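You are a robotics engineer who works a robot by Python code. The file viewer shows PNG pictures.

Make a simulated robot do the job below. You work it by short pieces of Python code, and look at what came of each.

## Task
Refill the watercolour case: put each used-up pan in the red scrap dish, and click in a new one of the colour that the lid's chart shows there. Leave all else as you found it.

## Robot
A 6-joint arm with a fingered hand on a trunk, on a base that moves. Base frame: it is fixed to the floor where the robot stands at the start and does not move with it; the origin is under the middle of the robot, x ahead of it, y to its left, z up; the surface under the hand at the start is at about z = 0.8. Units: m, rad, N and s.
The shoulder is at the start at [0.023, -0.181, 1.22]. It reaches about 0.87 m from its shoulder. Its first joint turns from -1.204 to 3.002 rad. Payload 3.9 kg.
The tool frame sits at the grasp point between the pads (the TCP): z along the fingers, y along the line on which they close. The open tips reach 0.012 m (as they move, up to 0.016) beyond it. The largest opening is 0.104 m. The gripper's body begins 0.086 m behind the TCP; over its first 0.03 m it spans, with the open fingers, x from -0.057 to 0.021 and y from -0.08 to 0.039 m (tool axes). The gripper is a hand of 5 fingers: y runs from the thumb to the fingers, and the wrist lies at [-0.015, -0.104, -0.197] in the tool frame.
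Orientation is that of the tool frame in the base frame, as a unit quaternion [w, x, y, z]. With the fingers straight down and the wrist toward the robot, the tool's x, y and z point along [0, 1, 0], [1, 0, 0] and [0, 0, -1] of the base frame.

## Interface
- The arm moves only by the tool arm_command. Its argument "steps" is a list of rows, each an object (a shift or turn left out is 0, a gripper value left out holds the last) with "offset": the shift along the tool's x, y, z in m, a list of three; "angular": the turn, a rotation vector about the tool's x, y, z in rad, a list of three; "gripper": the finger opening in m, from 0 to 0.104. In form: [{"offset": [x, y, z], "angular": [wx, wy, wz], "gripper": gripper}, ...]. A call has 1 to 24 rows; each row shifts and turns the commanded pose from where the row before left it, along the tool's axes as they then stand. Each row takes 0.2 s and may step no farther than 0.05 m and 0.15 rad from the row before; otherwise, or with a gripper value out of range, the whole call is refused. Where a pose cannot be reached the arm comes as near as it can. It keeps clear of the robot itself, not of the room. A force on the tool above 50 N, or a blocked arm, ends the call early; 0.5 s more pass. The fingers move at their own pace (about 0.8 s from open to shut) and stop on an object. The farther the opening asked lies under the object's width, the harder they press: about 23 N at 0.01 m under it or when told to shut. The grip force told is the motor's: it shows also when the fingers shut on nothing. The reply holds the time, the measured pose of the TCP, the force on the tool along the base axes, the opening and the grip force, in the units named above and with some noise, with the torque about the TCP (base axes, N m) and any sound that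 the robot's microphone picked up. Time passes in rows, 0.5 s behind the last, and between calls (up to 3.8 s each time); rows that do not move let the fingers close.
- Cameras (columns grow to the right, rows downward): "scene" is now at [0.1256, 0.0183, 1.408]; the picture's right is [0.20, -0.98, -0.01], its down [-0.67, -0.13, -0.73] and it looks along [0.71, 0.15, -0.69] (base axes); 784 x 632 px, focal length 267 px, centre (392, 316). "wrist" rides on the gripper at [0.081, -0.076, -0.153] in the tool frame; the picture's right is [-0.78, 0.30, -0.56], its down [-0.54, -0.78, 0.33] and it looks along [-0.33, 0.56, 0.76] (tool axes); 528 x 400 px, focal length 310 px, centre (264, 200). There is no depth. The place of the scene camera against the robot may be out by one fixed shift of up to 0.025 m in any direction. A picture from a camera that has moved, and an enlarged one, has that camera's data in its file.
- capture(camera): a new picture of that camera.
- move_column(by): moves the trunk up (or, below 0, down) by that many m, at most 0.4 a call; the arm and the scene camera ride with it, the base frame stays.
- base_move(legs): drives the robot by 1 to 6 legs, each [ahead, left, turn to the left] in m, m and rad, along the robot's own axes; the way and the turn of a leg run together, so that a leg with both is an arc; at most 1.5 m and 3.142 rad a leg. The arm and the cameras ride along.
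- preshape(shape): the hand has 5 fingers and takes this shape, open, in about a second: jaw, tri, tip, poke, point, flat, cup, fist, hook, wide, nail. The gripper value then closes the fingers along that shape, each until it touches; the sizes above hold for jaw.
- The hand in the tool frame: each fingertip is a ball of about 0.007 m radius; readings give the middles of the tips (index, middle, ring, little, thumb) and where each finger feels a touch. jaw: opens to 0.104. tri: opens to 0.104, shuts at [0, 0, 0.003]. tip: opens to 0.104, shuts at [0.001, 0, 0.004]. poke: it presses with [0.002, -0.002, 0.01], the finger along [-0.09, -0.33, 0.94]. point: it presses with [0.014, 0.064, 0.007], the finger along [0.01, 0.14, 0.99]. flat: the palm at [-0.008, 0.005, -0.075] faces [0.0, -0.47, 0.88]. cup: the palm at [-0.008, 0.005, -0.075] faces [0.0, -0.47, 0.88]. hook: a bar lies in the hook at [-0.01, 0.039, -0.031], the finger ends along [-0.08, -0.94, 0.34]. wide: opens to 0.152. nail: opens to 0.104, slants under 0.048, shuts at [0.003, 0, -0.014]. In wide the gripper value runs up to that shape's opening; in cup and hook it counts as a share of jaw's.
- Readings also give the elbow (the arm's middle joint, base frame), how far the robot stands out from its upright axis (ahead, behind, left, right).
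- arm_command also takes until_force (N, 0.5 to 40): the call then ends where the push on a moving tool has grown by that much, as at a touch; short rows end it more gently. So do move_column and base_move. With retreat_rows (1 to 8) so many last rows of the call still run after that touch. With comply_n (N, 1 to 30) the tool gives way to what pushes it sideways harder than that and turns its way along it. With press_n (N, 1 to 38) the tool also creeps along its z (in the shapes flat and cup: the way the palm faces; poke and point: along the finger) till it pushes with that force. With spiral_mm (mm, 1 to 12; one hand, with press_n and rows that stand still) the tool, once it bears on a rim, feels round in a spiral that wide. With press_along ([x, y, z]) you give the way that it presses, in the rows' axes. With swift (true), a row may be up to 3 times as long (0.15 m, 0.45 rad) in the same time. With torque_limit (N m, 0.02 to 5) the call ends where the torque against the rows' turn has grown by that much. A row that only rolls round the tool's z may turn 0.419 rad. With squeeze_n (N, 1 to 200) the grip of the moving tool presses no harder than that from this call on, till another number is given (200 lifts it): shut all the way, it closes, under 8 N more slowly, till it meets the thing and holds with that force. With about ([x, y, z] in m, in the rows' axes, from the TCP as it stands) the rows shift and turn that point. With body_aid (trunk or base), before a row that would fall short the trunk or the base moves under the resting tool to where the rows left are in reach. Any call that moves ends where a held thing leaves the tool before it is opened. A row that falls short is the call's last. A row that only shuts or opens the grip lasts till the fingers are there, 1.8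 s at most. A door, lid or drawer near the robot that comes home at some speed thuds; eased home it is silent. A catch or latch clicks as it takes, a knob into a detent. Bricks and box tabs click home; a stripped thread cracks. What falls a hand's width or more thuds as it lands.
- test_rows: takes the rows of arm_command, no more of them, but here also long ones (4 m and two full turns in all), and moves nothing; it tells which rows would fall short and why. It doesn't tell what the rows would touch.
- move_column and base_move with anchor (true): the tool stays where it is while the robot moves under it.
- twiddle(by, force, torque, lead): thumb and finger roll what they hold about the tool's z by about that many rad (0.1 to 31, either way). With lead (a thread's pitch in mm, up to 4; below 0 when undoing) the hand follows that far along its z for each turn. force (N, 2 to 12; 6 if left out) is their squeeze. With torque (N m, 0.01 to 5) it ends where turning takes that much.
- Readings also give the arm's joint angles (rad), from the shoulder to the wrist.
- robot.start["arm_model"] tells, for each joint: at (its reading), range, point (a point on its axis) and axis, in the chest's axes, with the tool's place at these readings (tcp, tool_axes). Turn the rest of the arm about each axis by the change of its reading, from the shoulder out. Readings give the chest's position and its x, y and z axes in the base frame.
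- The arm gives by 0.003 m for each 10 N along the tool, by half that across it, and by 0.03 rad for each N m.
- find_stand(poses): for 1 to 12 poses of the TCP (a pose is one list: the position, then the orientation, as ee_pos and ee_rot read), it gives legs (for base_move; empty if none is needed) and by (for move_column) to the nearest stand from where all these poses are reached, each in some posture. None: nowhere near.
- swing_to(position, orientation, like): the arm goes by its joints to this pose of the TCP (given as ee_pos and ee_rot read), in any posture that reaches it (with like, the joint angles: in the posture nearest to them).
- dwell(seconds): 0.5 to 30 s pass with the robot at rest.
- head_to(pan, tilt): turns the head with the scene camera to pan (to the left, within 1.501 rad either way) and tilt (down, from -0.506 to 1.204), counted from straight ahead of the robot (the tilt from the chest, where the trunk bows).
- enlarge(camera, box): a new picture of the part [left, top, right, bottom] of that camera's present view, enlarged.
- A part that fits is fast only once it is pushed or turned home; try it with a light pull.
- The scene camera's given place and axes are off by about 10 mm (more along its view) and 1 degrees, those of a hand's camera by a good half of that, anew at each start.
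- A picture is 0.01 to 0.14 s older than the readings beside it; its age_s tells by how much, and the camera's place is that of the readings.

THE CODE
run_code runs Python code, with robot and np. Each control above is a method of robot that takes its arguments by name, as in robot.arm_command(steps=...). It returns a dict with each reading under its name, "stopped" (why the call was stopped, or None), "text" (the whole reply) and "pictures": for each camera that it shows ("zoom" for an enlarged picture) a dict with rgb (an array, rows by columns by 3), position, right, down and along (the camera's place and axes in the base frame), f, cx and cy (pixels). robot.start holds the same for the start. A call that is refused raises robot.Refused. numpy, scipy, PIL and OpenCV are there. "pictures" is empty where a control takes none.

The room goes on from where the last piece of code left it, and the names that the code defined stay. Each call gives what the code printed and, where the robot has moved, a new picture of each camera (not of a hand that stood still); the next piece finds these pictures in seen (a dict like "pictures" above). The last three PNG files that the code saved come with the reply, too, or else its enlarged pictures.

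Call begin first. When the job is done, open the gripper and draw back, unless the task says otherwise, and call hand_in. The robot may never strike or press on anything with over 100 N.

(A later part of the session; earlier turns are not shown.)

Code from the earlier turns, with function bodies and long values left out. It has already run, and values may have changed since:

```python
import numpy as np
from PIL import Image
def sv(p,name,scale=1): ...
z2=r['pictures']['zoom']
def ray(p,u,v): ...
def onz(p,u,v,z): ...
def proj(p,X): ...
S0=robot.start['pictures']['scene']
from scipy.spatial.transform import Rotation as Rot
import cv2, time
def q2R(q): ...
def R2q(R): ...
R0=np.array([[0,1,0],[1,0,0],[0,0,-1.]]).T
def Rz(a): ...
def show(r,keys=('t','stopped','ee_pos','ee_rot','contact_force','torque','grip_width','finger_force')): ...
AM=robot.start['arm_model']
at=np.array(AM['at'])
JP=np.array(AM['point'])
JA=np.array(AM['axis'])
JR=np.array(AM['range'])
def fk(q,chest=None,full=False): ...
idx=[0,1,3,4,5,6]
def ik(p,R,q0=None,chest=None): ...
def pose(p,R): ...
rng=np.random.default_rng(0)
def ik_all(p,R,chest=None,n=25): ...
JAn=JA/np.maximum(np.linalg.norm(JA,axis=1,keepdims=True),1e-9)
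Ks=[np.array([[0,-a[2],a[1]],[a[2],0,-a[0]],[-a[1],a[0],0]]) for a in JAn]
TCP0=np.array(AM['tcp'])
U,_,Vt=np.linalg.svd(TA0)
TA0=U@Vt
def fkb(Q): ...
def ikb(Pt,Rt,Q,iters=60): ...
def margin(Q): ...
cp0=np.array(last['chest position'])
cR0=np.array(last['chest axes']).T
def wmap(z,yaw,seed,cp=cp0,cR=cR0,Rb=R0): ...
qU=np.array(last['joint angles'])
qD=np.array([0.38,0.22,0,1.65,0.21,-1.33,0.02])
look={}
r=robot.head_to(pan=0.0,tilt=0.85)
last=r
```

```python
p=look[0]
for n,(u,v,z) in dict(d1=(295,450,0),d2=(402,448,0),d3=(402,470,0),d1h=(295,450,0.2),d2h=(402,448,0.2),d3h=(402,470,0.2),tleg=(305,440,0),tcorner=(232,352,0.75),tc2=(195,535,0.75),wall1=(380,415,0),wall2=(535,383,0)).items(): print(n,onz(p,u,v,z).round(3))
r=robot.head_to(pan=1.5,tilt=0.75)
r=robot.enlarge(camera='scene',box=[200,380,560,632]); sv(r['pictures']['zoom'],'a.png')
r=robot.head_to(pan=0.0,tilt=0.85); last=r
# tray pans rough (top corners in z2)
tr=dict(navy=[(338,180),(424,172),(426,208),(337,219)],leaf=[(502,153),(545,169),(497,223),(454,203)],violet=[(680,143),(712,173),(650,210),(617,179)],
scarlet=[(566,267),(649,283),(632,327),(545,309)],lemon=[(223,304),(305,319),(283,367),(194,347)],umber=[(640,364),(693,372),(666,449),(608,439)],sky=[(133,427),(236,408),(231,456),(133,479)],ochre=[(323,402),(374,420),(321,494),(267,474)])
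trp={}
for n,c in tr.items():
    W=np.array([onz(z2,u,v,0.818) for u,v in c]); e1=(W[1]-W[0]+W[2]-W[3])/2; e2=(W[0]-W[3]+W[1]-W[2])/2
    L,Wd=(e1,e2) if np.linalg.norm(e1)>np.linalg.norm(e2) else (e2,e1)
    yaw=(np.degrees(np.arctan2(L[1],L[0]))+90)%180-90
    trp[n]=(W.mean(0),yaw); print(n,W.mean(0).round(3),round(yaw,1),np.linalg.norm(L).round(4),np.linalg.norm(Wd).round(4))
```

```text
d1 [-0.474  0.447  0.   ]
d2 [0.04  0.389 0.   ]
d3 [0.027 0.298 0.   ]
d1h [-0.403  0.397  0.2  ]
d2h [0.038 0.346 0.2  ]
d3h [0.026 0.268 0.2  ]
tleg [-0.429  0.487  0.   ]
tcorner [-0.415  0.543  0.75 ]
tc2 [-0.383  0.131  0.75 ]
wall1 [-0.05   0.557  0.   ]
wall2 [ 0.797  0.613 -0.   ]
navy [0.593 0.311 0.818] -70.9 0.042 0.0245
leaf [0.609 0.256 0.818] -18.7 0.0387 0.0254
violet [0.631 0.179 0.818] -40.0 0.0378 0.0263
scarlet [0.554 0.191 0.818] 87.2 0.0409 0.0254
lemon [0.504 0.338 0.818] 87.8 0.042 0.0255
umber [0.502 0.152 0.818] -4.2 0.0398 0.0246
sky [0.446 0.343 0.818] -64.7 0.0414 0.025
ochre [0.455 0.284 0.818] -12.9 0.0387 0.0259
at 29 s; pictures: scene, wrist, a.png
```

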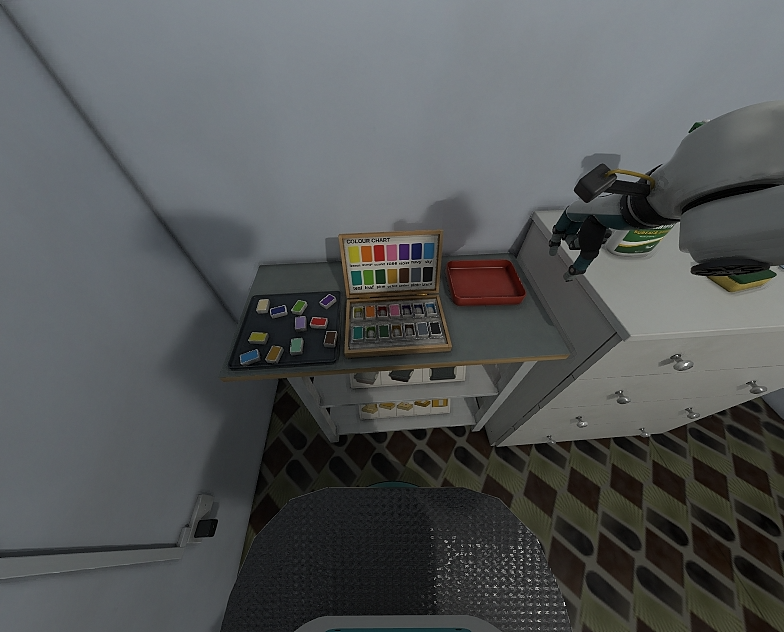

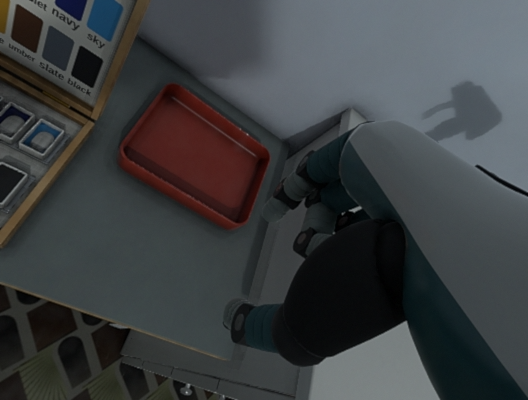

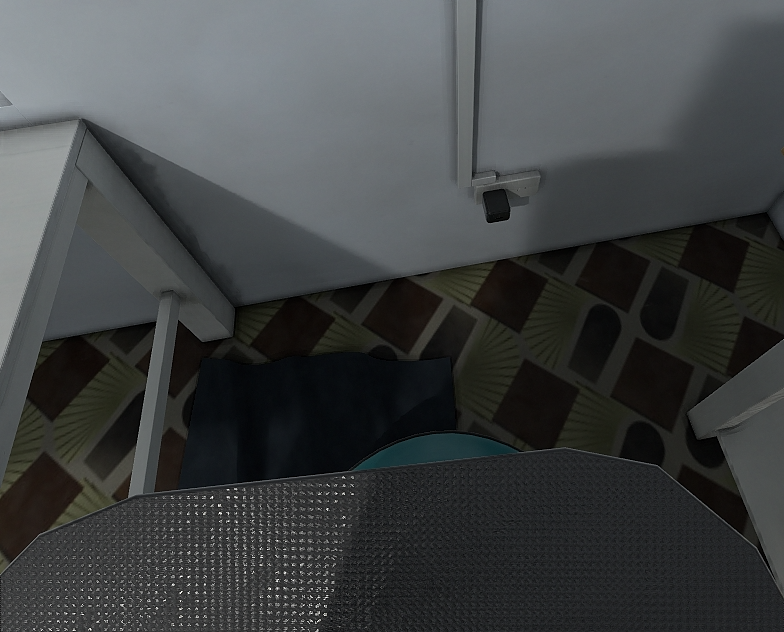

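```python
names=['lemon','orange','scarlet','rose','violet','navy','sky','teal','leaf','pine','ochre','umber','slate','black']
slot={}
for i,n in enumerate(names):
    a,b=((np.array([0.5785,0.0859]),np.array([0.5961,-0.1155])) if i<7 else (np.array([0.5139,0.0813]),np.array([0.528,-0.121])))
    slot[n]=np.r_[a+(b-a)*(i%7)/6,0.82]
todo=['lemon','scarlet','violet','navy','sky','leaf','ochre','umber']
def chest_at(bx,by,h,dz):
    return np.array([bx,by,0])+Rz(h)@(cp0+np.array([0,0.0025,dz])), Rz(h)@cR0
stands=[(bx,by,np.radians(h),dz) for bx in [-0.05,0,0.05,0.1] for by in [-0.1,0,0.05,0.1,0.15,0.2] for h in range(0,91,10) for dz in [-0.1,-0.05,0,0.06,0.12]]
CH=[chest_at(*s) for s in stands]; CP=np.array([c[0] for c in CH]); CR=np.array([c[1] for c in CH])
def marg(p,yaw):
    Pt=np.einsum('nj,nji->ni',np.array(p)-CP,CR); Rt=CR.transpose(0,2,1)@(Rz(np.radians(yaw))@R0)
    Q,e,P=ikb(Pt,Rt,np.tile(qD,(len(Pt),1)),40)
    m=np.minimum(margin(Q),np.minimum(Q[:,3]-0.6,np.abs(Q[:,5])-0.3))
    return np.where(e<1e-3,m,-1)
def marg2(p,yaw,h=0.07): return np.minimum(marg(p,yaw),marg(np.array(p)+[0,0,h],yaw))
t0=time.time()
Ms={n:marg2(slot[n],5) for n in todo}
Mt={}
for n in todo:
    y=trp[n][1]
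    Mt[n]=np.array([marg2(trp[n][0],y),marg2(trp[n][0],y+180)])
Md=np.array([marg2([0.68,-0.27,0.83],y,0.06) for y in [-30,0]]).max(0)
print(time.time()-t0)
def top(m,k=5):
    for i in np.argsort(-m)[:k]: print('   ',stands[i][:2],round(np.degrees(stands[i][2])),stands[i][3],round(m[i],2))
print('case+dish'); top(np.minimum(np.min([Ms[n] for n in todo],0),Md))
print('case'); top(np.min([Ms[n] for n in todo],0))
B={n:np.minimum(Ms[n],Mt[n].max(0)) for n in todo}
for n in todo: print(n); top(B[n],3)
print('all'); top(np.min([B[n] for n in todo],0))
cnt=np.sum([B[n]>0.05 for n in todo],0)+0.5*np.mean([np.maximum(B[n],0) for n in todo],0)
for i in np.argsort(-cnt)[:8]: print(stands[i][:2],round(np.degrees(stands[i][2])),stands[i][3],{n:(round(Ms[n][i],2),Mt[n][:,i].round(2).tolist()) for n in todo})
```

```text
42.36176300048828
case+dish
    (-0.05, -0.1) 50 0.12 0.51
    (-0.05, -0.1) 50 0.06 0.47
    (-0.05, 0) 40 0.06 0.46
    (0, 0.05) 40 0.12 0.44
    (0, 0) 40 0.12 0.44
case
    (-0.05, 0.2) 20 0.06 0.58
    (-0.05, 0.1) 30 0.12 0.53
    (-0.05, 0) 40 0.12 0.52
    (-0.05, -0.1) 50 0.12 0.51
    (-0.05, 0.1) 30 0.06 0.5
lemon
    (-0.05, 0.05) 60 0.12 0.67
    (-0.05, 0.1) 50 0.12 0.65
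    (0, 0) 60 0.12 0.61
scarlet
    (-0.05, 0) 60 0.12 0.66
    (-0.05, 0.05) 50 0.12 0.66
    (0, -0.1) 60 0.12 0.64
violet
    (0, 0.2) 30 0.12 0.4
    (-0.05, 0.15) 30 0 0.39
    (0.05, 0.2) 30 0.12 0.37
navy
    (0.1, 0.05) 40 0.12 0.38
    (0.05, 0.1) 30 0.06 0.3
    (0.05, 0.15) 30 0.12 0.27
sky
    (-0.05, 0.1) 40 0.12 0.36
    (-0.05, 0.15) 30 0.12 0.3
    (0, 0.05) 40 0.12 0.26
leaf
    (-0.05, 0.2) 40 0.12 0.44
    (-0.05, 0.15) 40 0.06 0.4
    (0, 0.15) 40 0.12 0.39
ochre
    (0, -0.1) 70 0.12 0.33
    (-0.05, -0.1) 60 0.06 0.24
    (0.05, -0.1) 70 0.12 0.22
umber
    (-0.05, -0.1) 60 0.12 0.48
    (-0.05, 0.1) 40 0.12 0.45
    (-0.05, 0) 50 0.12 0.44
all
    (0.1, -0.1) 60 0.12 0.09
    (0.1, 0.2) 50 -0.05 -1.0
    (0.1, 0.2) 50 0 -1.0
    (0.1, 0.2) 50 0.06 -1.0
    (0.1, 0.2) 50 0.12 -1.0
(0.1, -0.1) 60 0.12 {'lemon': (np.float64(0.44), [0.29, -1.0]), 'scarlet': (np.float64(0.48), [0.6, -1.0]), 'violet': (np.float64(0.36), [0.26, 0.18]), 'navy': (np.float64(0.33), [-1.0, 0.14]), 'sky': (np.float64(0.2), [-1.0, 0.26]), 'leaf': (np.float64(0.3), [0.12, -1.0]), 'ochre': (np.float64(0.31), [-1.0, 0.11]), 'umber': (np.float64(0.26), [0.09, -1.0])}
(-0.05, 0.2) 30 0.12 {'lemon': (np.float64(0.65), [0.45, -1.0]), 'scarlet': (np.float64(0.58), [0.5, -0.24]), 'violet': (np.float64(0.47), [0.08, -1.0]), 'navy': (np.float64(0.42), [-1.0, -1.0]), 'sky': (np.float64(0.37), [-1.0, 0.24]), 'leaf': (np.float64(0.64), [0.21, -1.0]), 'ochre': (np.float64(0.51), [0.07, -1.0]), 'umber': (np.float64(0.43), [0.5, -1.0])}
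(0.05, 0.15) 30 0.12 {'lemon': (np.float64(0.57), [0.19, -1.0]), 'scarlet': (np.float64(0.54), [0.48, 0.01]), 'violet': (np.float64(0.56), [0.27, -1.0]), 'navy': (np.float64(0.47), [-1.0, 0.27]), 'sky': (np.float64(0.28), [-1.0, 0.13]), 'leaf': (np.float64(0.38), [0.13, -1.0]), 'ochre': (np.float64(0.37), [-1.0, -1.0]), 'umber': (np.float64(0.4), [0.15, -1.0])}
(0, 0.15) 30 0.12 {'lemon': (np.float64(0.61), [0.28, -1.0]), 'scarlet': (np.float64(0.67), [0.5, -0.0]), 'violet': (np.float64(0.56), [0.26, -1.0]), 'navy': (np.float64(0.49), [-1.0, -1.0]), 'sky': (np.float64(0.42), [-1.0, 0.23]), 'leaf': (np.float64(0.51), [0.22, -1.0]), 'ochre': (np.float64(0.5), [-1.0, -1.0]), 'umber': (np.float64(0.52), [0.28, -1.0])}
(0.1, -0.1) 70 0.12 {'lemon': (np.float64(0.47), [0.49, -1.0]), 'scarlet': (np.float64(0.37), [0.59, -1.0]), 'violet': (np.float64(0.22), [0.17, 0.45]), 'navy': (np.float64(-1.0), [-1.0, 0.43]), 'sky': (np.float64(-1.0), [-1.0, 0.46]), 'leaf': (np.float64(0.36), [0.36, -1.0]), 'ochre': (np.float64(0.24), [0.1, 0.12]), 'umber': (np.float64(0.2), [0.28, 0.08])}
(-0.05, 0.15) 30 0.06 {'lemon': (np.float64(0.63), [0.35, -1.0]), 'scarlet': (np.float64(0.71), [0.4, -0.11]), 'violet': (np.float64(0.7), [0.19, -1.0]), 'navy': (np.float64(0.62), [-1.0, -1.0]), 'sky': (np.float64(0.55), [-1.0, 0.15]), 'leaf': (np.float64(0.51), [0.27, -1.0]), 'ochre': (np.float64(0.49), [-1.0, -1.0]), 'umber': (np.float64(0.51), [0.37, -1.0])}
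(0, 0.05) 40 0.12 {'lemon': (np.float64(0.57), [0.3, -1.0]), 'scarlet': (np.float64(0.68), [0.58, -1.0]), 'violet': (np.float64(0.64), [0.08, -1.0]), 'navy': (np.float64(0.58), [-1.0, -1.0]), 'sky': (np.float64(0.49), [-1.0, 0.26]), 'leaf': (np.float64(0.52), [0.08, -1.0]), 'ochre': (np.float64(0.45), [-1.0, -1.0]), 'umber': (np.float64(0.44), [0.23, -1.0])}
(0.05, 0.05) 40 0.12 {'lemon': (np.float64(0.49), [0.2, -1.0]), 'scarlet': (np.float64(0.53), [0.55, -1.0]), 'violet': (np.float64(0.49), [0.29, -1.0]), 'navy': (np.float64(0.5), [-1.0, 0.08]), 'sky': (np.float64(-1.0), [-1.0, 0.15]), 'leaf': (np.float64(0.41), [0.17, -1.0]), 'ochre': (np.float64(0.34), [-1.0, -1.0]), 'umber': (np.float64(0.33), [0.09, -1.0])}
at 29 s; pictures: none, as the robot has not moved
```

```python
r=robot.move_column(by=0.115); last=r; print(r['text'])
def chest(r=None):
    r=r or last; return np.array(r['chest position']),np.array(r['chest axes']).T
def ik1(p,R,seed=None,ch=None):
    cp,cR=ch or chest()
    Q,e,P=ikb(((np.array(p)-cp)@cR)[None],(cR.T@R)[None],np.array(last['joint angles'] if seed is None else seed,float)[None])
    return Q[0],e[0],cp+P[0]@cR.T
ch=chest_at(0,0.05,np.radians(40),0.115)
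q1=np.array(last['joint angles'])
for tgt in [(0.5,0.0,1.08),(0.45,-0.1,1.05),(0.45,-0.15,1.1)]:
    q2,e,P=ik1(tgt,Rz(np.radians(20))@R0,qD,ch); print(tgt,q2.round(2),e)
    for s in np.linspace(0,1,9):
        p,R,pts=fk(q1+(q2-q1)*s,ch,True); print('   ',p.round(2),R[:,2].round(2),pts[3].round(2),pts[6].round(2))
```

```text
t: 31.0
ee_pos: [0.4855, -0.2931, 1.1808]
ee_rot: [-0.001, 0.707, 0.707, 0.001]
contact_force: [0.4, -0.4, -0.4]
torque: [0.01, -0.02, 0.0]
grip_width: 0.0492
finger_force: 0.0
shape: tip
fingertips: [[-0.0001, 0.0325, 0.0039], [-0.0092, -0.0033, -0.0467], [-0.025, -0.0067, -0.0549], [-0.0371, -0.008, -0.062], [0.0002, -0.033, 0.0017]]
joint angles: [-0.401, 2.402, 0.0, 2.203, 1.005, -0.412, 1.508]
elbow: [0.1347, -0.4033, 1.5495]
trunk travel left (down, up): [-0.44, 0.017]
robot x, y, heading: [-0.0006, -0.0025, 0.001]
stands out: [0.538, 0.284, 0.284, 0.488]
chest position: [-0.0273, -0.0045, 1.3372]
chest axes: [[1.0, 0.0, -0.002], [0.0, 1.0, 0.0034], [0.002, -0.0034, 1.0]]
head pan, tilt: [0.0, 0.85]
(0.5, 0.0, 1.08) [-0.37  1.53  0.    2.51  0.8  -1.23  1.41] 0.08997251240856424
    [0.56 0.14 1.16] [-0.04 -0.03 -1.  ] [ 0.38 -0.16  1.54] [0.52 0.09 1.32]
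    [0.55 0.12 1.14] [-0.06 -0.04 -1.  ] [ 0.38 -0.19  1.52] [0.51 0.07 1.3 ]
    [0.54 0.1  1.12] [-0.08 -0.05 -1.  ] [ 0.39 -0.21  1.49] [0.51 0.06 1.28]
    [0.53 0.09 1.11] [-0.1  -0.05 -0.99] [ 0.39 -0.23  1.47] [0.5  0.04 1.27]
    [0.52 0.07 1.09] [-0.13 -0.05 -0.99] [ 0.39 -0.26  1.44] [0.49 0.03 1.25]
    [0.51 0.06 1.08] [-0.16 -0.06 -0.99] [ 0.39 -0.27  1.41] [0.48 0.02 1.24]
    [0.49 0.05 1.07] [-0.18 -0.06 -0.98] [ 0.38 -0.29  1.38] [0.46 0.02 1.23]
    [0.47 0.04 1.05] [-0.21 -0.05 -0.98] [ 0.37 -0.3   1.34] [0.45 0.01 1.22]
    [0.46 0.04 1.05] [-0.23 -0.05 -0.97] [ 0.36 -0.31  1.31] [0.43 0.   1.21]
(0.45, -0.1, 1.05) [-0.81  1.51  0.    2.51  0.58 -1.29  1.61] 0.1790882347215183
    [0.56 0.14 1.16] [-0.04 -0.03 -1.  ] [ 0.38 -0.16  1.54] [0.52 0.09 1.32]
    [0.55 0.12 1.12] [-0.09 -0.07 -0.99] [ 0.39 -0.18  1.51] [0.51 0.07 1.28]
    [0.53 0.09 1.08] [-0.13 -0.1  -0.99] [ 0.4  -0.2   1.48] [0.5  0.05 1.24]
    [0.51 0.06 1.05] [-0.18 -0.13 -0.97] [ 0.41 -0.22  1.45] [0.49 0.04 1.21]
    [0.49 0.04 1.02] [-0.23 -0.16 -0.96] [ 0.4  -0.24  1.42] [0.47 0.02 1.19]
    [0.46 0.01 0.99] [-0.27 -0.18 -0.95] [ 0.4  -0.26  1.38] [0.45 0.   1.16]
    [ 0.44 -0.01  0.97] [-0.31 -0.2  -0.93] [ 0.39 -0.29  1.35] [ 0.43 -0.01  1.14]
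    [ 0.41 -0.03  0.96] [-0.34 -0.22 -0.91] [ 0.37 -0.3   1.33] [ 0.4  -0.03  1.13]
    [ 0.38 -0.05  0.95] [-0.38 -0.23 -0.9 ] [ 0.35 -0.32  1.3 ] [ 0.38 -0.04  1.11]
(0.45, -0.15, 1.1) [-0.46  1.11  0.    2.51  0.99 -1.96  1.59] 0.30186918091889736
    [0.56 0.14 1.16] [-0.04 -0.03 -1.  ] [ 0.38 -0.16  1.54] [0.52 0.09 1.32]
    [0.56 0.1  1.13] [-0.09 -0.06 -0.99] [ 0.39 -0.2   1.51] [0.52 0.06 1.29]
    [0.55 0.06 1.09] [-0.15 -0.09 -0.98] [ 0.39 -0.23  1.47] [0.51 0.03 1.26]
    [0.53 0.02 1.06] [-0.23 -0.12 -0.97] [ 0.39 -0.26  1.42] [0.5  0.01 1.23]
    [ 0.5  -0.01  1.03] [-0.32 -0.14 -0.94] [ 0.38 -0.29  1.38] [ 0.48 -0.01  1.2 ]
    [ 0.46 -0.04  1.01] [-0.41 -0.17 -0.89] [ 0.37 -0.31  1.33] [ 0.46 -0.03  1.18]
    [ 0.42 -0.06  0.99] [-0.51 -0.19 -0.84] [ 0.35 -0.32  1.28] [ 0.44 -0.04  1.16]
    [ 0.38 -0.08  0.98] [-0.6  -0.21 -0.77] [ 0.32 -0.33  1.24] [ 0.41 -0.05  1.14]
    [ 0.33 -0.09  0.97] [-0.68 -0.23 -0.69] [ 0.29 -0.33  1.19] [ 0.39 -0.05  1.13]
at 31 s; pictures: scene, wrist
```

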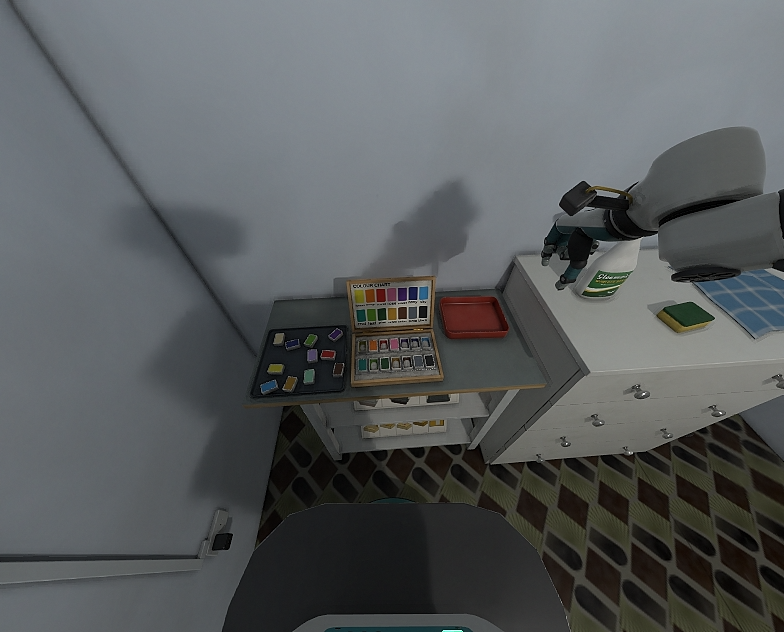

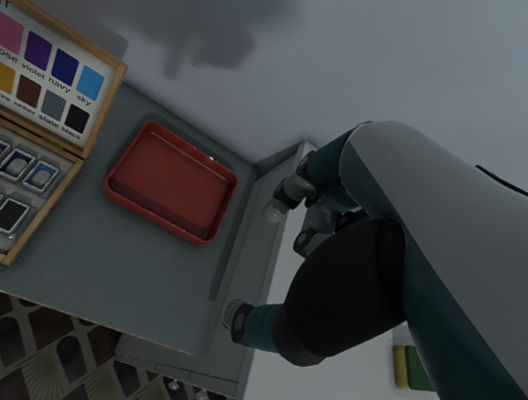

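```python
views=[]
def grab(cam='wrist'):
    global last
    r=robot.capture(camera=cam); p=r['pictures'][cam]; p=dict(p); p['cam']=cam; p['ee']=(np.array(last['ee_pos']),q2R(last['ee_rot'])); p['base']=last['robot x, y, heading']; p['head']=last['head pan, tilt']
    views.append(p); return p
grab()
r=robot.base_move(legs=[[0,0.05,0],[0,0,0.35]]); last=r; show(r); grab()
r=robot.base_move(legs=[[0,0,0.35]]); last=r; print(r['text']); grab()
r=robot.head_to(pan=-0.65,tilt=0.9); last=r
cp,cR=chest()
def wmapw(z,yaw,seed=qD):
    cp,cR=chest()
    xs=np.arange(0.75,0.19,-0.05); ys=np.arange(0.4,-0.51,-0.05)
    G=np.array([[x,y,z] for x in xs for y in ys])
    Pt=(G-cp)@cR; Rt=np.tile(cR.T@Rz(np.radians(yaw))@R0,(len(G),1,1))
    Q,e,P=ikb(Pt,Rt,np.tile(seed,(len(G),1)))
    m=np.where(e<1e-3,margin(Q),-1).reshape(len(xs),-1)
    print('z',z,'yaw',yaw,'  y from 0.4 to -0.5')
    for x,row,qq in zip(xs,m,Q.reshape(len(xs),-1,7)): print('%.2f '%x+' '.join('.' if v<0 else str(min(9,int(v*10))) for v in row),'   q2:',' '.join(' .' if v<0 else '%2d'%(q[1]*10) for v,q in zip(row,qq)))
for z in [0.82,0.9,1.0,1.1]: wmapw(z,5)
wmapw(1.18,40,qU)
```

```text
{'t': 33.2, 'stopped': None, 'ee_pos': [0.5557, -0.0563, 1.1826], 'ee_rot': [0.0, 0.572, 0.82, -0.001], 'contact_force': [-1.1, 0.0, -0.3], 'torque': [-0.04, 0.0, 0.01], 'grip_width': 0.0492, 'finger_force': 0.2}
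t: 34.8
ee_pos: [0.5595, 0.136, 1.1833]
ee_rot: [-0.001, 0.423, 0.906, 0.0]
contact_force: [0.5, -0.8, 0.0]
torque: [-0.01, 0.01, 0.0]
grip_width: 0.0492
finger_force: 0.1
shape: tip
fingertips: [[-0.0001, 0.0325, 0.0039], [-0.0092, -0.0033, -0.0467], [-0.025, -0.0067, -0.0549], [-0.0371, -0.008, -0.062], [0.0002, -0.033, 0.0017]]
joint angles: [-0.398, 2.405, 0.0, 2.203, 1.014, -0.41, 1.503]
elbow: [0.3616, -0.1741, 1.5514]
trunk travel left (down, up): [-0.44, 0.017]
robot x, y, heading: [0.0003, 0.0509, 0.692]
stands out: [0.538, 0.314, 0.285, 0.487]
chest position: [-0.0204, 0.0276, 1.3365]
chest axes: [[0.7674, 0.6412, -0.0015], [-0.6412, 0.7674, 0.0034], [0.0033, -0.0016, 1.0]]
head pan, tilt: [0.0, 0.85]
z 0.82 yaw 5   y from 0.4 to -0.5
0.75 . . . . . . 3 5 7 7 8 7 7 5 . . . . .    q2:  .  .  .  .  .  .  2  3  4  5  5  6  7  8  .  .  .  .  .
0.70 . . . . 4 5 6 7 8 9 9 9 9 9 8 6 . . .    q2:  .  .  .  .  0  1  2  3  4  5  6  7  8  8  9  9  .  .  .
0.65 . . . 3 4 5 5 7 8 9 9 9 8 7 7 7 8 . .    q2:  .  .  .  0  0  1  1  2  4  5  6  7  8  9 10 10 11  .  .
0.60 . . 2 3 3 4 5 6 7 9 8 7 6 4 4 3 3 5 .    q2:  .  . -1  0  0  0  1  2  3  5  6  8  9 10 11 11 12 11  .
0.55 . 1 1 2 2 3 4 6 7 7 7 5 4 2 . . . 2 3    q2:  . -2 -2 -1 -1  0  0  2  3  5  6  8 10 11  .  .  . 10  9
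0.50 0 0 0 1 1 2 3 5 6 6 5 4 2 . . . . . 1    q2: -3 -3 -3 -2 -2 -1  0  1  2  4  6  8 10  .  .  .  .  . 10
0.45 . . . 0 0 1 2 4 5 5 4 2 0 . . . . . .    q2:  .  .  . -3 -3 -2 -1  0  1  3  5  8 10  .  .  .  .  .  .
0.40 . . . . . 0 1 2 4 4 3 1 . . . . . . .    q2:  .  .  .  .  . -3 -2 -1  0  2  4  7  .  .  .  .  .  .  .
0.35 . . . . . . . 1 2 3 2 0 . . . . . . .    q2:  .  .  .  .  .  .  . -2 -1  0  3  5  .  .  .  .  .  .  .
0.30 . . . . . . . . 1 3 1 0 . . . . . . .    q2:  .  .  .  .  .  .  .  . -2  0  1  4  .  .  .  .  .  .  .
0.25 . . . . . . . . . 1 0 . . . . . . . .    q2:  .  .  .  .  .  .  .  .  . -2  0  .  .  .  .  .  .  .  .
0.20 . . . . . . . . . . . . . . . . . . .    q2:  .  .  .  .  .  .  .  .  .  .  .  .  .  .  .  .  .  .  .
z 0.9 yaw 5   y from 0.4 to -0.5
0.75 . . . . 3 6 6 7 8 9 9 9 9 9 8 5 . . .    q2:  .  .  .  .  1  2  2  3  4  5  7  8  9  9 10 10  .  .  .
0.70 . . . 4 4 5 6 7 8 9 9 9 9 8 7 7 8 . .    q2:  .  .  .  0  0  1  2  3  5  6  7  9 10 11 12 12 12  .  .
0.65 . 1 2 3 4 5 6 7 8 8 8 7 4 . . . 1 . .    q2:  . -1 -1  0  0  1  2  3  5  6  8 10 13  .  .  . 13  .  .
0.60 . 1 2 2 3 4 5 7 7 6 6 . . . . . . . 3    q2:  . -2 -1 -1  0  0  1  3  4  7  9  .  .  .  .  .  .  . 11
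0.55 0 0 1 1 2 3 4 6 5 5 5 . . . . . . . .    q2: -3 -3 -2 -2 -1  0  0  2  4  7 10  .  .  .  .  .  .  .  .
0.50 . . 0 0 1 2 3 4 4 3 2 . . . . . . . .    q2:  .  . -3 -3 -2 -1  0  1  3  6 12  .  .  .  .  .  .  .  .
0.45 . . . . 0 1 2 3 3 2 . . . . . . . . .    q2:  .  .  .  . -3 -2 -1  0  2  5  .  .  .  .  .  .  .  .  .
0.40 . . . . . . 0 2 2 1 1 . . . . . . . .    q2:  .  .  .  .  .  . -3 -1  0  3  9  .  .  .  .  .  .  .  .
0.35 . . . . . . . . 1 1 1 . . . . . . . .    q2:  .  .  .  .  .  .  .  . -1  1  5  .  .  .  .  .  .  .  .
0.30 . . . . . . . . . 0 0 . . . . . . . .    q2:  .  .  .  .  .  .  .  .  . -1  2  .  .  .  .  .  .  .  .
0.25 . . . . . . . . . . . . . . . . . . .    q2:  .  .  .  .  .  .  .  .  .  .  .  .  .  .  .  .  .  .  .
0.20 . . . . . . . . . . . . . . . . . . .    q2:  .  .  .  .  .  .  .  .  .  .  .  .  .  .  .  .  .  .  .
z 1.0 yaw 5   y from 0.4 to -0.5
0.75 . . . 4 5 6 7 6 6 7 8 9 9 9 7 9 6 . .    q2:  .  .  .  0  1  2  3  4  5  7  8 10 11 13 14 14 12  .  .
0.70 . . 3 4 4 5 5 5 6 6 8 . . . . . . 2 .    q2:  .  .  0  0  0  1  3  4  6  8 10  .  .  .  .  .  . 16  .
0.65 . 2 2 3 4 5 4 4 5 6 . . . . . . . . .    q2:  . -1 -1  0  0  1  2  4  6  9  .  .  .  .  .  .  .  .  .
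0.60 1 1 1 2 3 4 4 4 4 4 . . . . . . . . .    q2: -2 -2 -2 -1  0  0  2  4  6 11  .  .  .  .  .  .  .  .  .
0.55 0 0 0 1 2 3 3 3 3 . . . . . . . . . .    q2: -3 -3 -3 -2 -1  0  1  3  6  .  .  .  .  .  .  .  .  .  .
0.50 . . . 0 1 2 3 2 1 . . . . . . . . . .    q2:  .  .  . -3 -2 -1  0  2  5  .  .  .  .  .  .  .  .  .  .
0.45 . . . . . 0 1 1 0 . . . . . . . . . .    q2:  .  .  .  .  . -3 -2  0  3  .  .  .  .  .  .  .  .  .  .
0.40 . . . . . . . 0 . . . . . . . . . . .    q2:  .  .  .  .  .  .  . -2  .  .  .  .  .  .  .  .  .  .  .
0.35 . . . . . . . . . . . . . . . . . . .    q2:  .  .  .  .  .  .  .  .  .  .  .  .  .  .  .  .  .  .  .
0.30 . . . . . . . . . . . . . . . . . . .    q2:  .  .  .  .  .  .  .  .  .  .  .  .  .  .  .  .  .  .  .
0.25 . . . . . . . . . . . . . . . . . . .    q2:  .  .  .  .  .  .  .  .  .  .  .  .  .  .  .  .  .  .  .
0.20 . . . . . . . . . . . . . . . . . . .    q2:  .  .  .  .  .  .  .  .  .  .  .  .  .  .  .  .  .  .  .
z 1.1 yaw 5   y from 0.4 to -0.5
0.75 . . 2 4 5 5 4 4 4 5 6 7 . . . . . . .    q2:  .  .  0  0  1  2  3  4  6  7  9 12  .  .  .  .  .  .  .
0.70 . 2 3 4 4 3 3 3 3 4 . . . . . . . . 3    q2:  . -1  0  0  1  2  3  4  6  9  .  .  .  .  .  .  .  . 15
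0.65 1 2 2 3 3 2 2 2 2 4 . . . . . . . . .    q2: -2 -1 -1  0  0  1  3  4  7 13  .  .  .  .  .  .  .  .  .
0.60 0 1 1 2 2 1 1 1 2 . . . . . . . . . .    q2: -3 -2 -2 -1  0  0  2  4  8  .  .  .  .  .  .  .  .  .  .
0.55 . 0 0 1 2 1 0 0 1 . . . . . . . . . .    q2:  . -3 -3 -2 -1  0  1  3  9  .  .  .  .  .  .  .  .  .  .
0.50 . . . . 0 1 0 . . . . . . . . . . . .    q2:  .  .  .  . -3 -1  0  .  .  .  .  .  .  .  .  .  .  .  .
0.45 . . . . . . 0 . . . . . . . . . . . .    q2:  .  .  .  .  .  . -2  .  .  .  .  .  .  .  .  .  .  .  .
0.40 . . . . . . . . . . . . . . . . . . .    q2:  .  .  .  .  .  .  .  .  .  .  .  .  .  .  .  .  .  .  .
0.35 . . . . . . . . . . . . . . . . . . .    q2:  .  .  .  .  .  .  .  .  .  .  .  .  .  .  .  .  .  .  .
0.30 . . . . . . . . . . . . . . . . . . .    q2:  .  .  .  .  .  .  .  .  .  .  .  .  .  .  .  .  .  .  .
0.25 . . . . . . . . . . . . . . . . . . .    q2:  .  .  .  .  .  .  .  .  .  .  .  .  .  .  .  .  .  .  .
0.20 . . . . . . . . . . . . . . . . . . .    q2:  .  .  .  .  .  .  .  .  .  .  .  .  .  .  .  .  .  .  .
z 1.18 yaw 40   y from 0.4 to -0.5
0.75 . . . . . . . . 0 2 4 5 6 6 5 . . . .    q2:  .  .  .  .  .  .  .  . 24 22 21 12 13 13 13  .  .  .  .
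0.70 . . . . . . . 1 3 6 . . . . . . 5 . .    q2:  .  .  .  .  .  .  . 24 21 19  .  .  .  .  .  . 15  .  .
0.65 . . . . . . 1 3 5 . . . . . . . . . .    q2:  .  .  .  .  .  . 24 21 18  .  .  .  .  .  .  .  .  .  .
0.60 . . . . . 0 2 3 . . . . . . . . . . 0    q2:  .  .  .  .  . 25 22 19  .  .  .  .  .  .  .  .  .  . 16
0.55 . . . . . 1 2 1 . . . . . . . . . . .    q2:  .  .  .  .  . 24 21 15  .  .  .  .  .  .  .  .  .  .  .
0.50 . . . . . 1 0 . . . . . . . . . . . .    q2:  .  .  .  .  . 24 20  .  .  .  .  .  .  .  .  .  .  .  .
0.45 . . . . . 0 . . . . . . . . . . . . .    q2:  .  .  .  .  . 24  .  .  .  .  .  .  .  .  .  .  .  .  .
0.40 . . . . . . . . . . . . . . . . . . .    q2:  .  .  .  .  .  .  .  .  .  .  .  .  .  .  .  .  .  .  .
0.35 . . . . . . . . . . . . . . . . . . .    q2:  .  .  .  .  .  .  .  .  .  .  .  .  .  .  .  .  .  .  .
0.30 . . . . . . . . . . . . . . . . . . .    q2:  .  .  .  .  .  .  .  .  .  .  .  .  .  .  .  .  .  .  .
0.25 . . . . . . . . . . . . . . . . . . .    q2:  .  .  .  .  .  .  .  .  .  .  .  .  .  .  .  .  .  .  .
0.20 . . . . . . . . . . . . . . . . . . .    q2:  .  .  .  .  .  .  .  .  .  .  .  .  .  .  .  .  .  .  .
at 36 s; pictures: scene, wrist
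```

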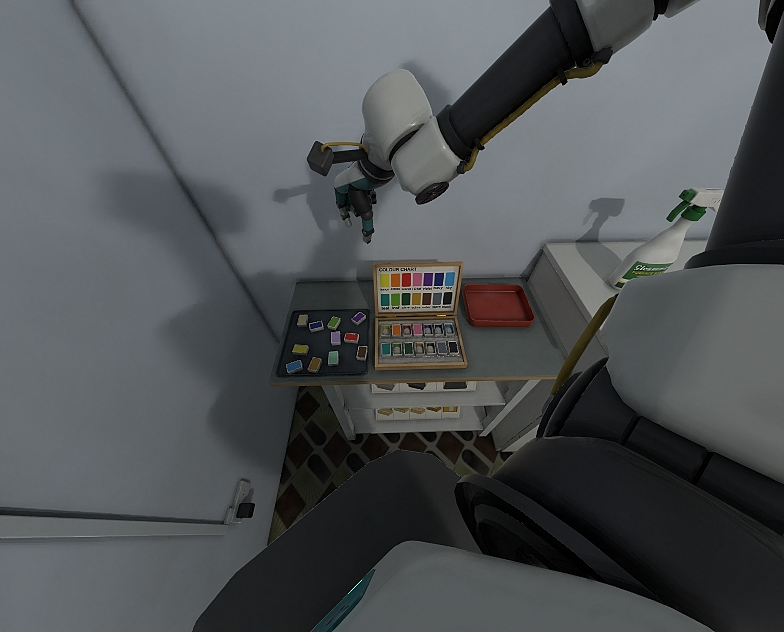

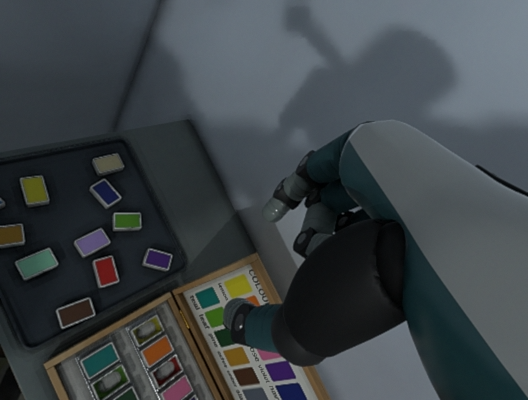

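```python
q1=np.array(last['joint angles'])
for tgt,yw in [((0.58,0.15,1.1),20),((0.58,0.12,1.1),5)]:
    q2,e,P=ik1(tgt,Rz(np.radians(yw))@R0,qD); print(tgt,q2.round(2),e)
    for s in np.linspace(0,1,9):
        p,R,pts=fk(q1+(q2-q1)*s,chest(),True); print('   ',p.round(2),R[:,2].round(2),pts[3].round(2),pts[6].round(2))
```

```text
(0.58, 0.15, 1.1) [ 0.53  0.13  0.    1.94 -0.08 -1.85  0.27] 2.3720643903479004e-16
    [0.56 0.14 1.18] [ 0. -0. -1.] [ 0.36 -0.17  1.55] [0.51 0.08 1.34]
    [0.61 0.1  1.21] [ 0.17  0.05 -0.98] [ 0.36 -0.25  1.5 ] [0.54 0.03 1.35]
    [0.65 0.06 1.23] [ 0.31  0.07 -0.95] [ 0.36 -0.3   1.42] [ 0.56 -0.01  1.35]
    [0.68 0.02 1.22] [ 0.39  0.06 -0.92] [ 0.36 -0.32  1.33] [ 0.57 -0.04  1.34]
    [ 0.69 -0.01  1.2 ] [ 0.42  0.03 -0.91] [ 0.35 -0.3   1.24] [ 0.57 -0.05  1.31]
    [ 0.69 -0.    1.17] [ 0.38 -0.   -0.93] [ 0.35 -0.25  1.16] [ 0.57 -0.04  1.28]
    [0.67 0.02 1.13] [ 0.28 -0.01 -0.96] [ 0.34 -0.18  1.1 ] [ 0.57 -0.01  1.26]
    [0.64 0.08 1.11] [ 0.15 -0.01 -0.99] [ 0.32 -0.09  1.07] [0.55 0.05 1.25]
    [0.58 0.15 1.1 ] [ 0.  0. -1.] [0.3  0.01 1.07] [0.52 0.11 1.25]
(0.58, 0.12, 1.1) [ 0.51  0.13  0.    1.95 -0.24 -1.9   0.44] 3.1620147950340084e-16
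    [0.56 0.14 1.18] [ 0. -0. -1.] [ 0.36 -0.17  1.55] [0.51 0.08 1.34]
    [0.61 0.1  1.22] [ 0.18  0.06 -0.98] [ 0.36 -0.25  1.5 ] [0.54 0.04 1.35]
    [0.65 0.06 1.23] [ 0.32  0.07 -0.94] [ 0.36 -0.3   1.42] [ 0.55 -0.01  1.36]
    [0.68 0.02 1.23] [ 0.42  0.06 -0.91] [ 0.36 -0.32  1.33] [ 0.57 -0.04  1.34]
    [ 0.7  -0.01  1.21] [ 0.45  0.02 -0.89] [ 0.35 -0.3   1.24] [ 0.57 -0.05  1.32]
    [ 0.69 -0.02  1.18] [ 0.42 -0.01 -0.91] [ 0.35 -0.26  1.16] [ 0.57 -0.04  1.29]
    [0.68 0.   1.14] [ 0.32 -0.03 -0.95] [ 0.34 -0.18  1.1 ] [ 0.56 -0.01  1.26]
    [0.64 0.05 1.11] [ 0.18 -0.02 -0.98] [ 0.32 -0.09  1.07] [0.54 0.04 1.25]
    [0.58 0.12 1.1 ] [ 0.  0. -1.] [0.29 0.   1.07] [0.51 0.1  1.25]
at 36 s; pictures: none, as the robot has not moved
```

```python
Rt=Rz(np.radians(20))@R0
q2,e,P=ik1((0.58,0.15,1.11),Rt,qD)
r=robot.swing_to(position=[0.58,0.15,1.11],orientation=list(map(float,R2q(Rt))),like=list(map(float,q2))); last=r; print(r['text']); grab()
```

```text
t: 37.8
ee_pos: [0.5811, 0.1506, 1.109]
ee_rot: [0.0, 0.575, 0.818, -0.002]
contact_force: [0.0, -0.4, -0.4]
torque: [0.0, -0.01, 0.01]
grip_width: 0.0492
finger_force: 0.1
shape: tip
fingertips: [[-0.0001, 0.0325, 0.0039], [-0.0092, -0.0033, -0.0467], [-0.025, -0.0067, -0.0549], [-0.0371, -0.008, -0.062], [0.0002, -0.033, 0.0017]]
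joint angles: [-0.675, 2.574, 0.0, 2.105, 0.705, -0.518, 2.21]
elbow: [0.388, -0.0929, 1.5365]
trunk travel left (down, up): [-0.44, 0.017]
robot x, y, heading: [0.0003, 0.0509, 0.691]
stands out: [0.564, 0.314, 0.285, 0.437]
chest position: [-0.0183, 0.0287, 1.3373]
chest axes: [[0.7678, 0.6407, -0.0024], [-0.6407, 0.7678, 0.0029], [0.0037, -0.0007, 1.0]]
head pan, tilt: [-0.651, 0.901]
at 38 s; pictures: scene, wrist
```

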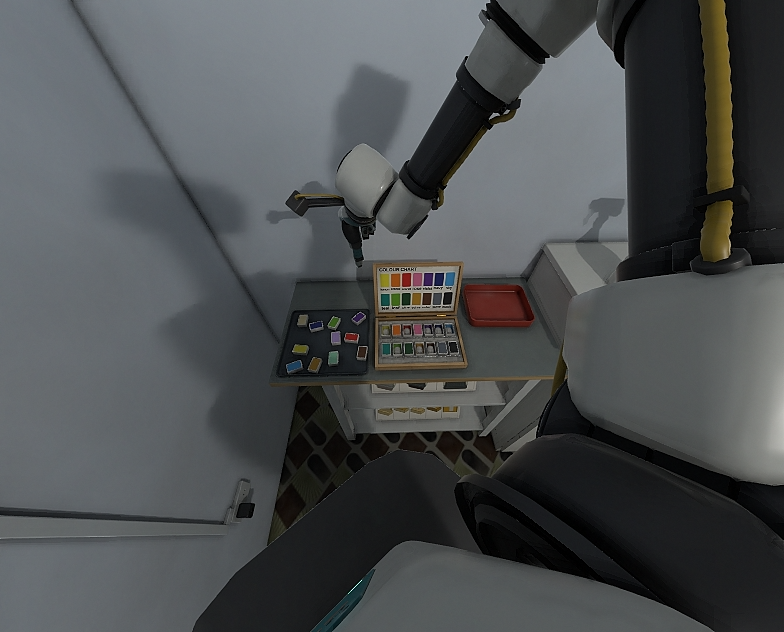

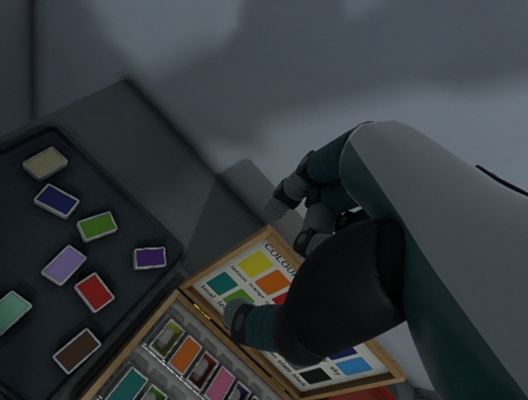

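```python
def swingq(q):
    global last
    p,R=fk(q,chest())
    R=Rot.from_matrix(R).as_matrix()
    try:
        r=robot.swing_to(position=list(map(float,p)),orientation=list(map(float,R2q(R))),like=list(map(float,q))); last=r
        print('want',np.round(q,2),'got',r['joint angles'],r['ee_pos'],r['stopped']); return True
    except robot.Refused as ex:
        print('refused',ex); return False
qa=np.array([-0.398, 2.405, 0.0, 2.203, 1.014, -0.41, 1.503])
qb,e,P=ik1((0.60,0.08,1.08),Rz(np.radians(20))@R0,qD); print(qb,e)
for s in [0.25,0.5,0.75]:
    q=qa+(qb-qa)*s; print(fk(q,chest())[0])
    if not swingq(q): break
    if np.abs(np.array(last['joint angles'])-q).max()>0.3: break
    grab()
```

```text
[ 0.35873126  0.45727036  0.          2.03303106  0.24164549 -1.76610901
  0.44527081] 1.275449163601464e-16
[0.63456836 0.06296144 1.21395752]
want [-0.21  1.92  0.    2.16  0.82 -0.75  1.24] got [-0.215, 1.943, 0.0, 2.164, 0.819, -0.74, 1.265] [0.6345, 0.0625, 1.2133] None
[0.6693941  0.00264379 1.19011059]
want [-0.02  1.43  0.    2.12  0.63 -1.09  0.97] got [0.031, 1.382, 0.0, 2.131, 0.63, -1.145, 0.929] [0.6688, 0.002, 1.1909] None
[0.65846549 0.00388072 1.12822664]
want [ 0.17  0.94  0.    2.08  0.43 -1.43  0.71] got [0.173, 0.932, 0.0, 2.087, 0.421, -1.443, 0.703] [0.6578, 0.0041, 1.1274] None
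at 44 s; pictures: scene, wrist
```

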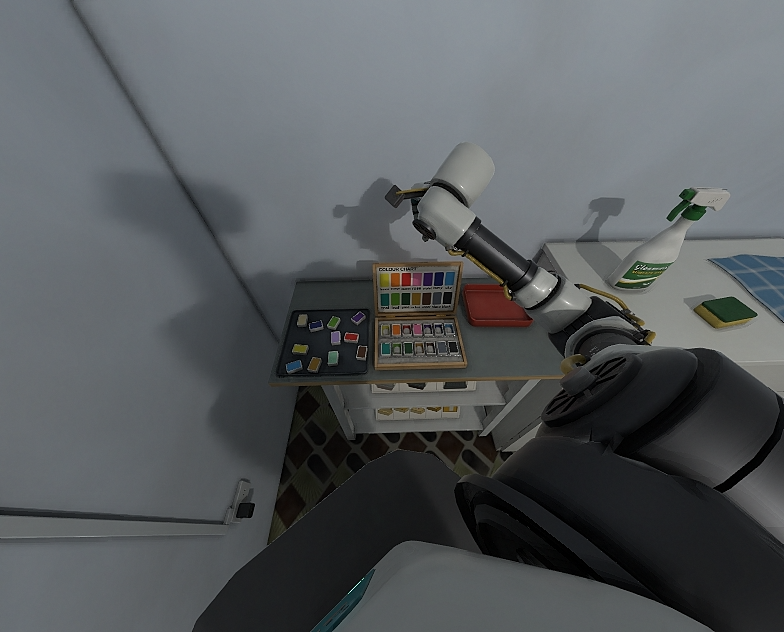

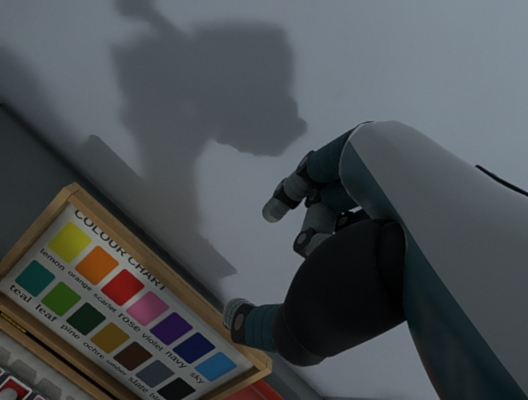

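```python
def cur(): return np.array(last['ee_pos'],float),q2R(last['ee_rot'])
def rows_for(way,step=0.03,ang=0.1,start=None):
    p0,Ra=start or cur(); rows=[]
    for p1,Rb in way:
        p1=np.array(p1,float); rv=Rot.from_matrix(Ra.T@Rb).as_rotvec()
        n=max(1,int(np.ceil(max(np.linalg.norm(p1-p0)/step,np.linalg.norm(rv)/ang))))
        Ri=Ra
        for i in range(n):
            rows.append({'offset':list(map(float,Ri.T@(p1-p0)/n)),'angular':list(map(float,rv/n))})
            Ri=Ri@Rot.from_rotvec(rv/n).as_matrix()
        p0,Ra=p1,Rb
    return rows
def Y(yaw,lean=0): return Rz(np.radians(yaw))@R0@Rot.from_euler('x',np.radians(lean)).as_matrix()
def cmd(rows,**kw):
    global last
    r=robot.arm_command(steps=rows,**kw); last=r
    if r['stopped']: print('STOPPED:',r['stopped'])
    return r
def check(way,step=0.02,ang=0.08,verbose=False):
    p0,Ra=cur(); q=np.array(last['joint angles']); worst=9; dqm=0; ok=True
    for p1,Rb in way:
        p1=np.array(p1,float); rv=Rot.from_matrix(Ra.T@Rb).as_rotvec()
        n=max(1,int(np.ceil(max(np.linalg.norm(p1-p0)/step,np.linalg.norm(rv)/ang))))
        for i in range(1,n+1):
            qn,e,P=ik1(p0+(p1-p0)*i/n,Ra@Rot.from_rotvec(rv*i/n).as_matrix(),q)
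            if e>1e-3: ok=False
            worst=min(worst,margin(qn[None])[0]); dqm=max(dqm,np.abs(qn-q).max()); q=qn
        p0,Ra=p1,Rb
    if verbose or not ok: print('check',ok,'margin',round(worst,2),'dq',round(dqm,2),q.round(2))
    return ok
def go(*way,step=0.03,ang=0.1,chk=True,**kw):
    if chk and not check(way): raise RuntimeError('path not reachable')
    rows=rows_for(way,step,ang)
    for i in range(0,len(rows),24):
        r=cmd(rows[i:i+24],**kw)
        if r['stopped']: break
    p,R=cur(); e=p-np.array(way[-1][0]); ea=Rot.from_matrix(R@way[-1][1].T).as_rotvec()
    if np.linalg.norm(e)>0.002 or np.linalg.norm(ea)>0.015: print('  off by',(e*1000).round(1),'mm',np.degrees(ea).round(1))
    return r
way=[((0.56,0.05,1.08),Y(15)),((0.52,0.05,0.98),Y(5))]
check(way,verbose=True)
print(robot.test_rows(steps=rows_for(way))['text'])
r=go(*way); print(r['text']); grab()
```

```text
check True margin 0.18 dq 0.07 [ 0.01  0.24  0.    2.15 -0.14 -1.64  0.63]
every row is in reach
fingertips at the last pose, as now bent (base frame): [[0.552, 0.053, 0.977], [0.518, 0.041, 1.028], [0.516, 0.024, 1.036], [0.516, 0.012, 1.043], [0.487, 0.047, 0.979]]
t: 46.2
ee_pos: [0.5194, 0.0494, 0.9818]
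ee_rot: [-0.005, 0.674, 0.738, 0.001]
contact_force: [-0.2, 0.5, 0.3]
torque: [0.0, 0.02, 0.0]
grip_width: 0.0492
finger_force: 0.0
shape: tip
fingertips: [[-0.0001, 0.0325, 0.0039], [-0.0092, -0.0033, -0.0467], [-0.025, -0.0067, -0.0549], [-0.0371, -0.008, -0.062], [0.0002, -0.033, 0.0017]]
joint angles: [0.009, 0.248, 0.0, 2.166, -0.131, -1.649, 0.627]
elbow: [0.2026, -0.1233, 1.016]
joints allow a turn about the tool's z of: [1.047, -2.269]
trunk travel left (down, up): [-0.44, 0.017]
robot x, y, heading: [0.0003, 0.0509, 0.691]
stands out: [0.45, 0.314, 0.285, 0.398]
chest position: [-0.0199, 0.0271, 1.3362]
chest axes: [[0.7678, 0.6407, -0.0013], [-0.6407, 0.7678, 0.0026], [0.0027, -0.0011, 1.0]]
head pan, tilt: [-0.651, 0.901]
at 46 s; pictures: scene, wrist
```

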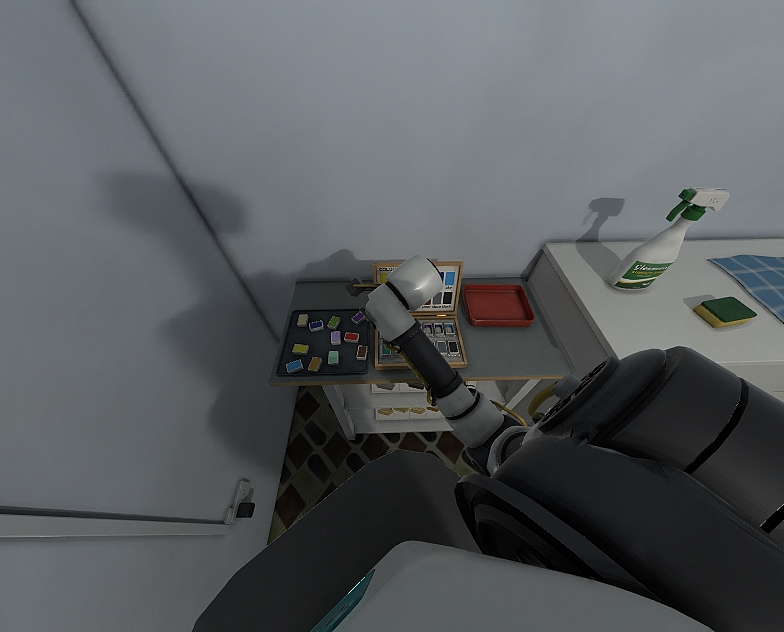

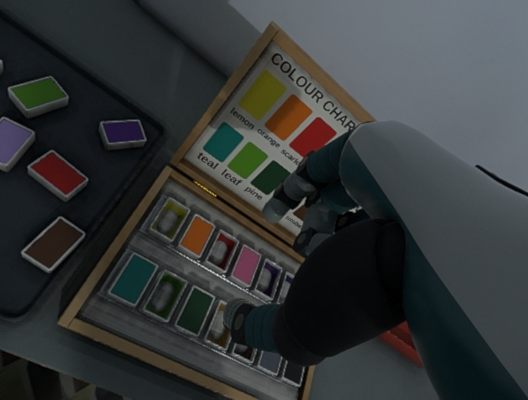

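```python
def hires(k=3,box=(0,0,528,400),cam='wrist'):
    base=robot.capture(camera=cam)['pictures'][cam]
    H,W=base['rgb'].shape[:2]
    x0,y0,x1,y1=box; w,h=W/k,H/k
    nx=int(np.ceil((x1-x0)/w-1e-6)); ny=int(np.ceil((y1-y0)/h-1e-6))
    out=np.zeros((int(round((y1-y0)*k)),int(round((x1-x0)*k)),3),np.uint8)
    f=base['f']*k; cx=(base['cx']-x0)*k; cy=(base['cy']-y0)*k
    for j in range(ny):
        for i in range(nx):
            l=min(x0+i*w,W-w); t=min(y0+j*h,H-h)
            z=robot.enlarge(camera=cam,box=[float(l),float(t),float(l+w),float(t+h)])['pictures']['zoom']
            s=f/z['f']
            M=np.array([[s,0,cx-s*z['cx']+0.5*s-0.5],[0,s,cy-s*z['cy']+0.5*s-0.5]])
            wi=cv2.warpAffine(z['rgb'],M,out.shape[1::-1],flags=cv2.INTER_LINEAR,borderMode=cv2.BORDER_REPLICATE)
            m=cv2.warpAffine(np.ones((H,W),np.uint8),M,out.shape[1::-1],flags=cv2.INTER_NEAREST)>0
            out[m]=wi[m]
    p=dict(base); p.update(rgb=out,f=f,cx=cx-0.5,cy=cy-0.5,cam=cam,ee=cur(),tips=np.array(last['fingertips']))
    return p
def bright(im,g=0.7): return (255*(im/255.)**g).astype(np.uint8)
t0=time.time(); p=hires(3); print(time.time()-t0)
H=[p]; Image.fromarray(bright(p['rgb'])).save('a.png')
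pe,Re=p['ee']; print(Re.T@(p['position']-pe), Re.T@p['right'],Re.T@p['down'],Re.T@p['along'])
```

```text
5.556551218032837
[ 0.08286054 -0.07593404 -0.15158378] [-0.77495488  0.29555684 -0.55865748] [-0.53513043 -0.77699448  0.33133612] [-0.33613521  0.55577935  0.76037399]
at 46 s; pictures: a.png
```

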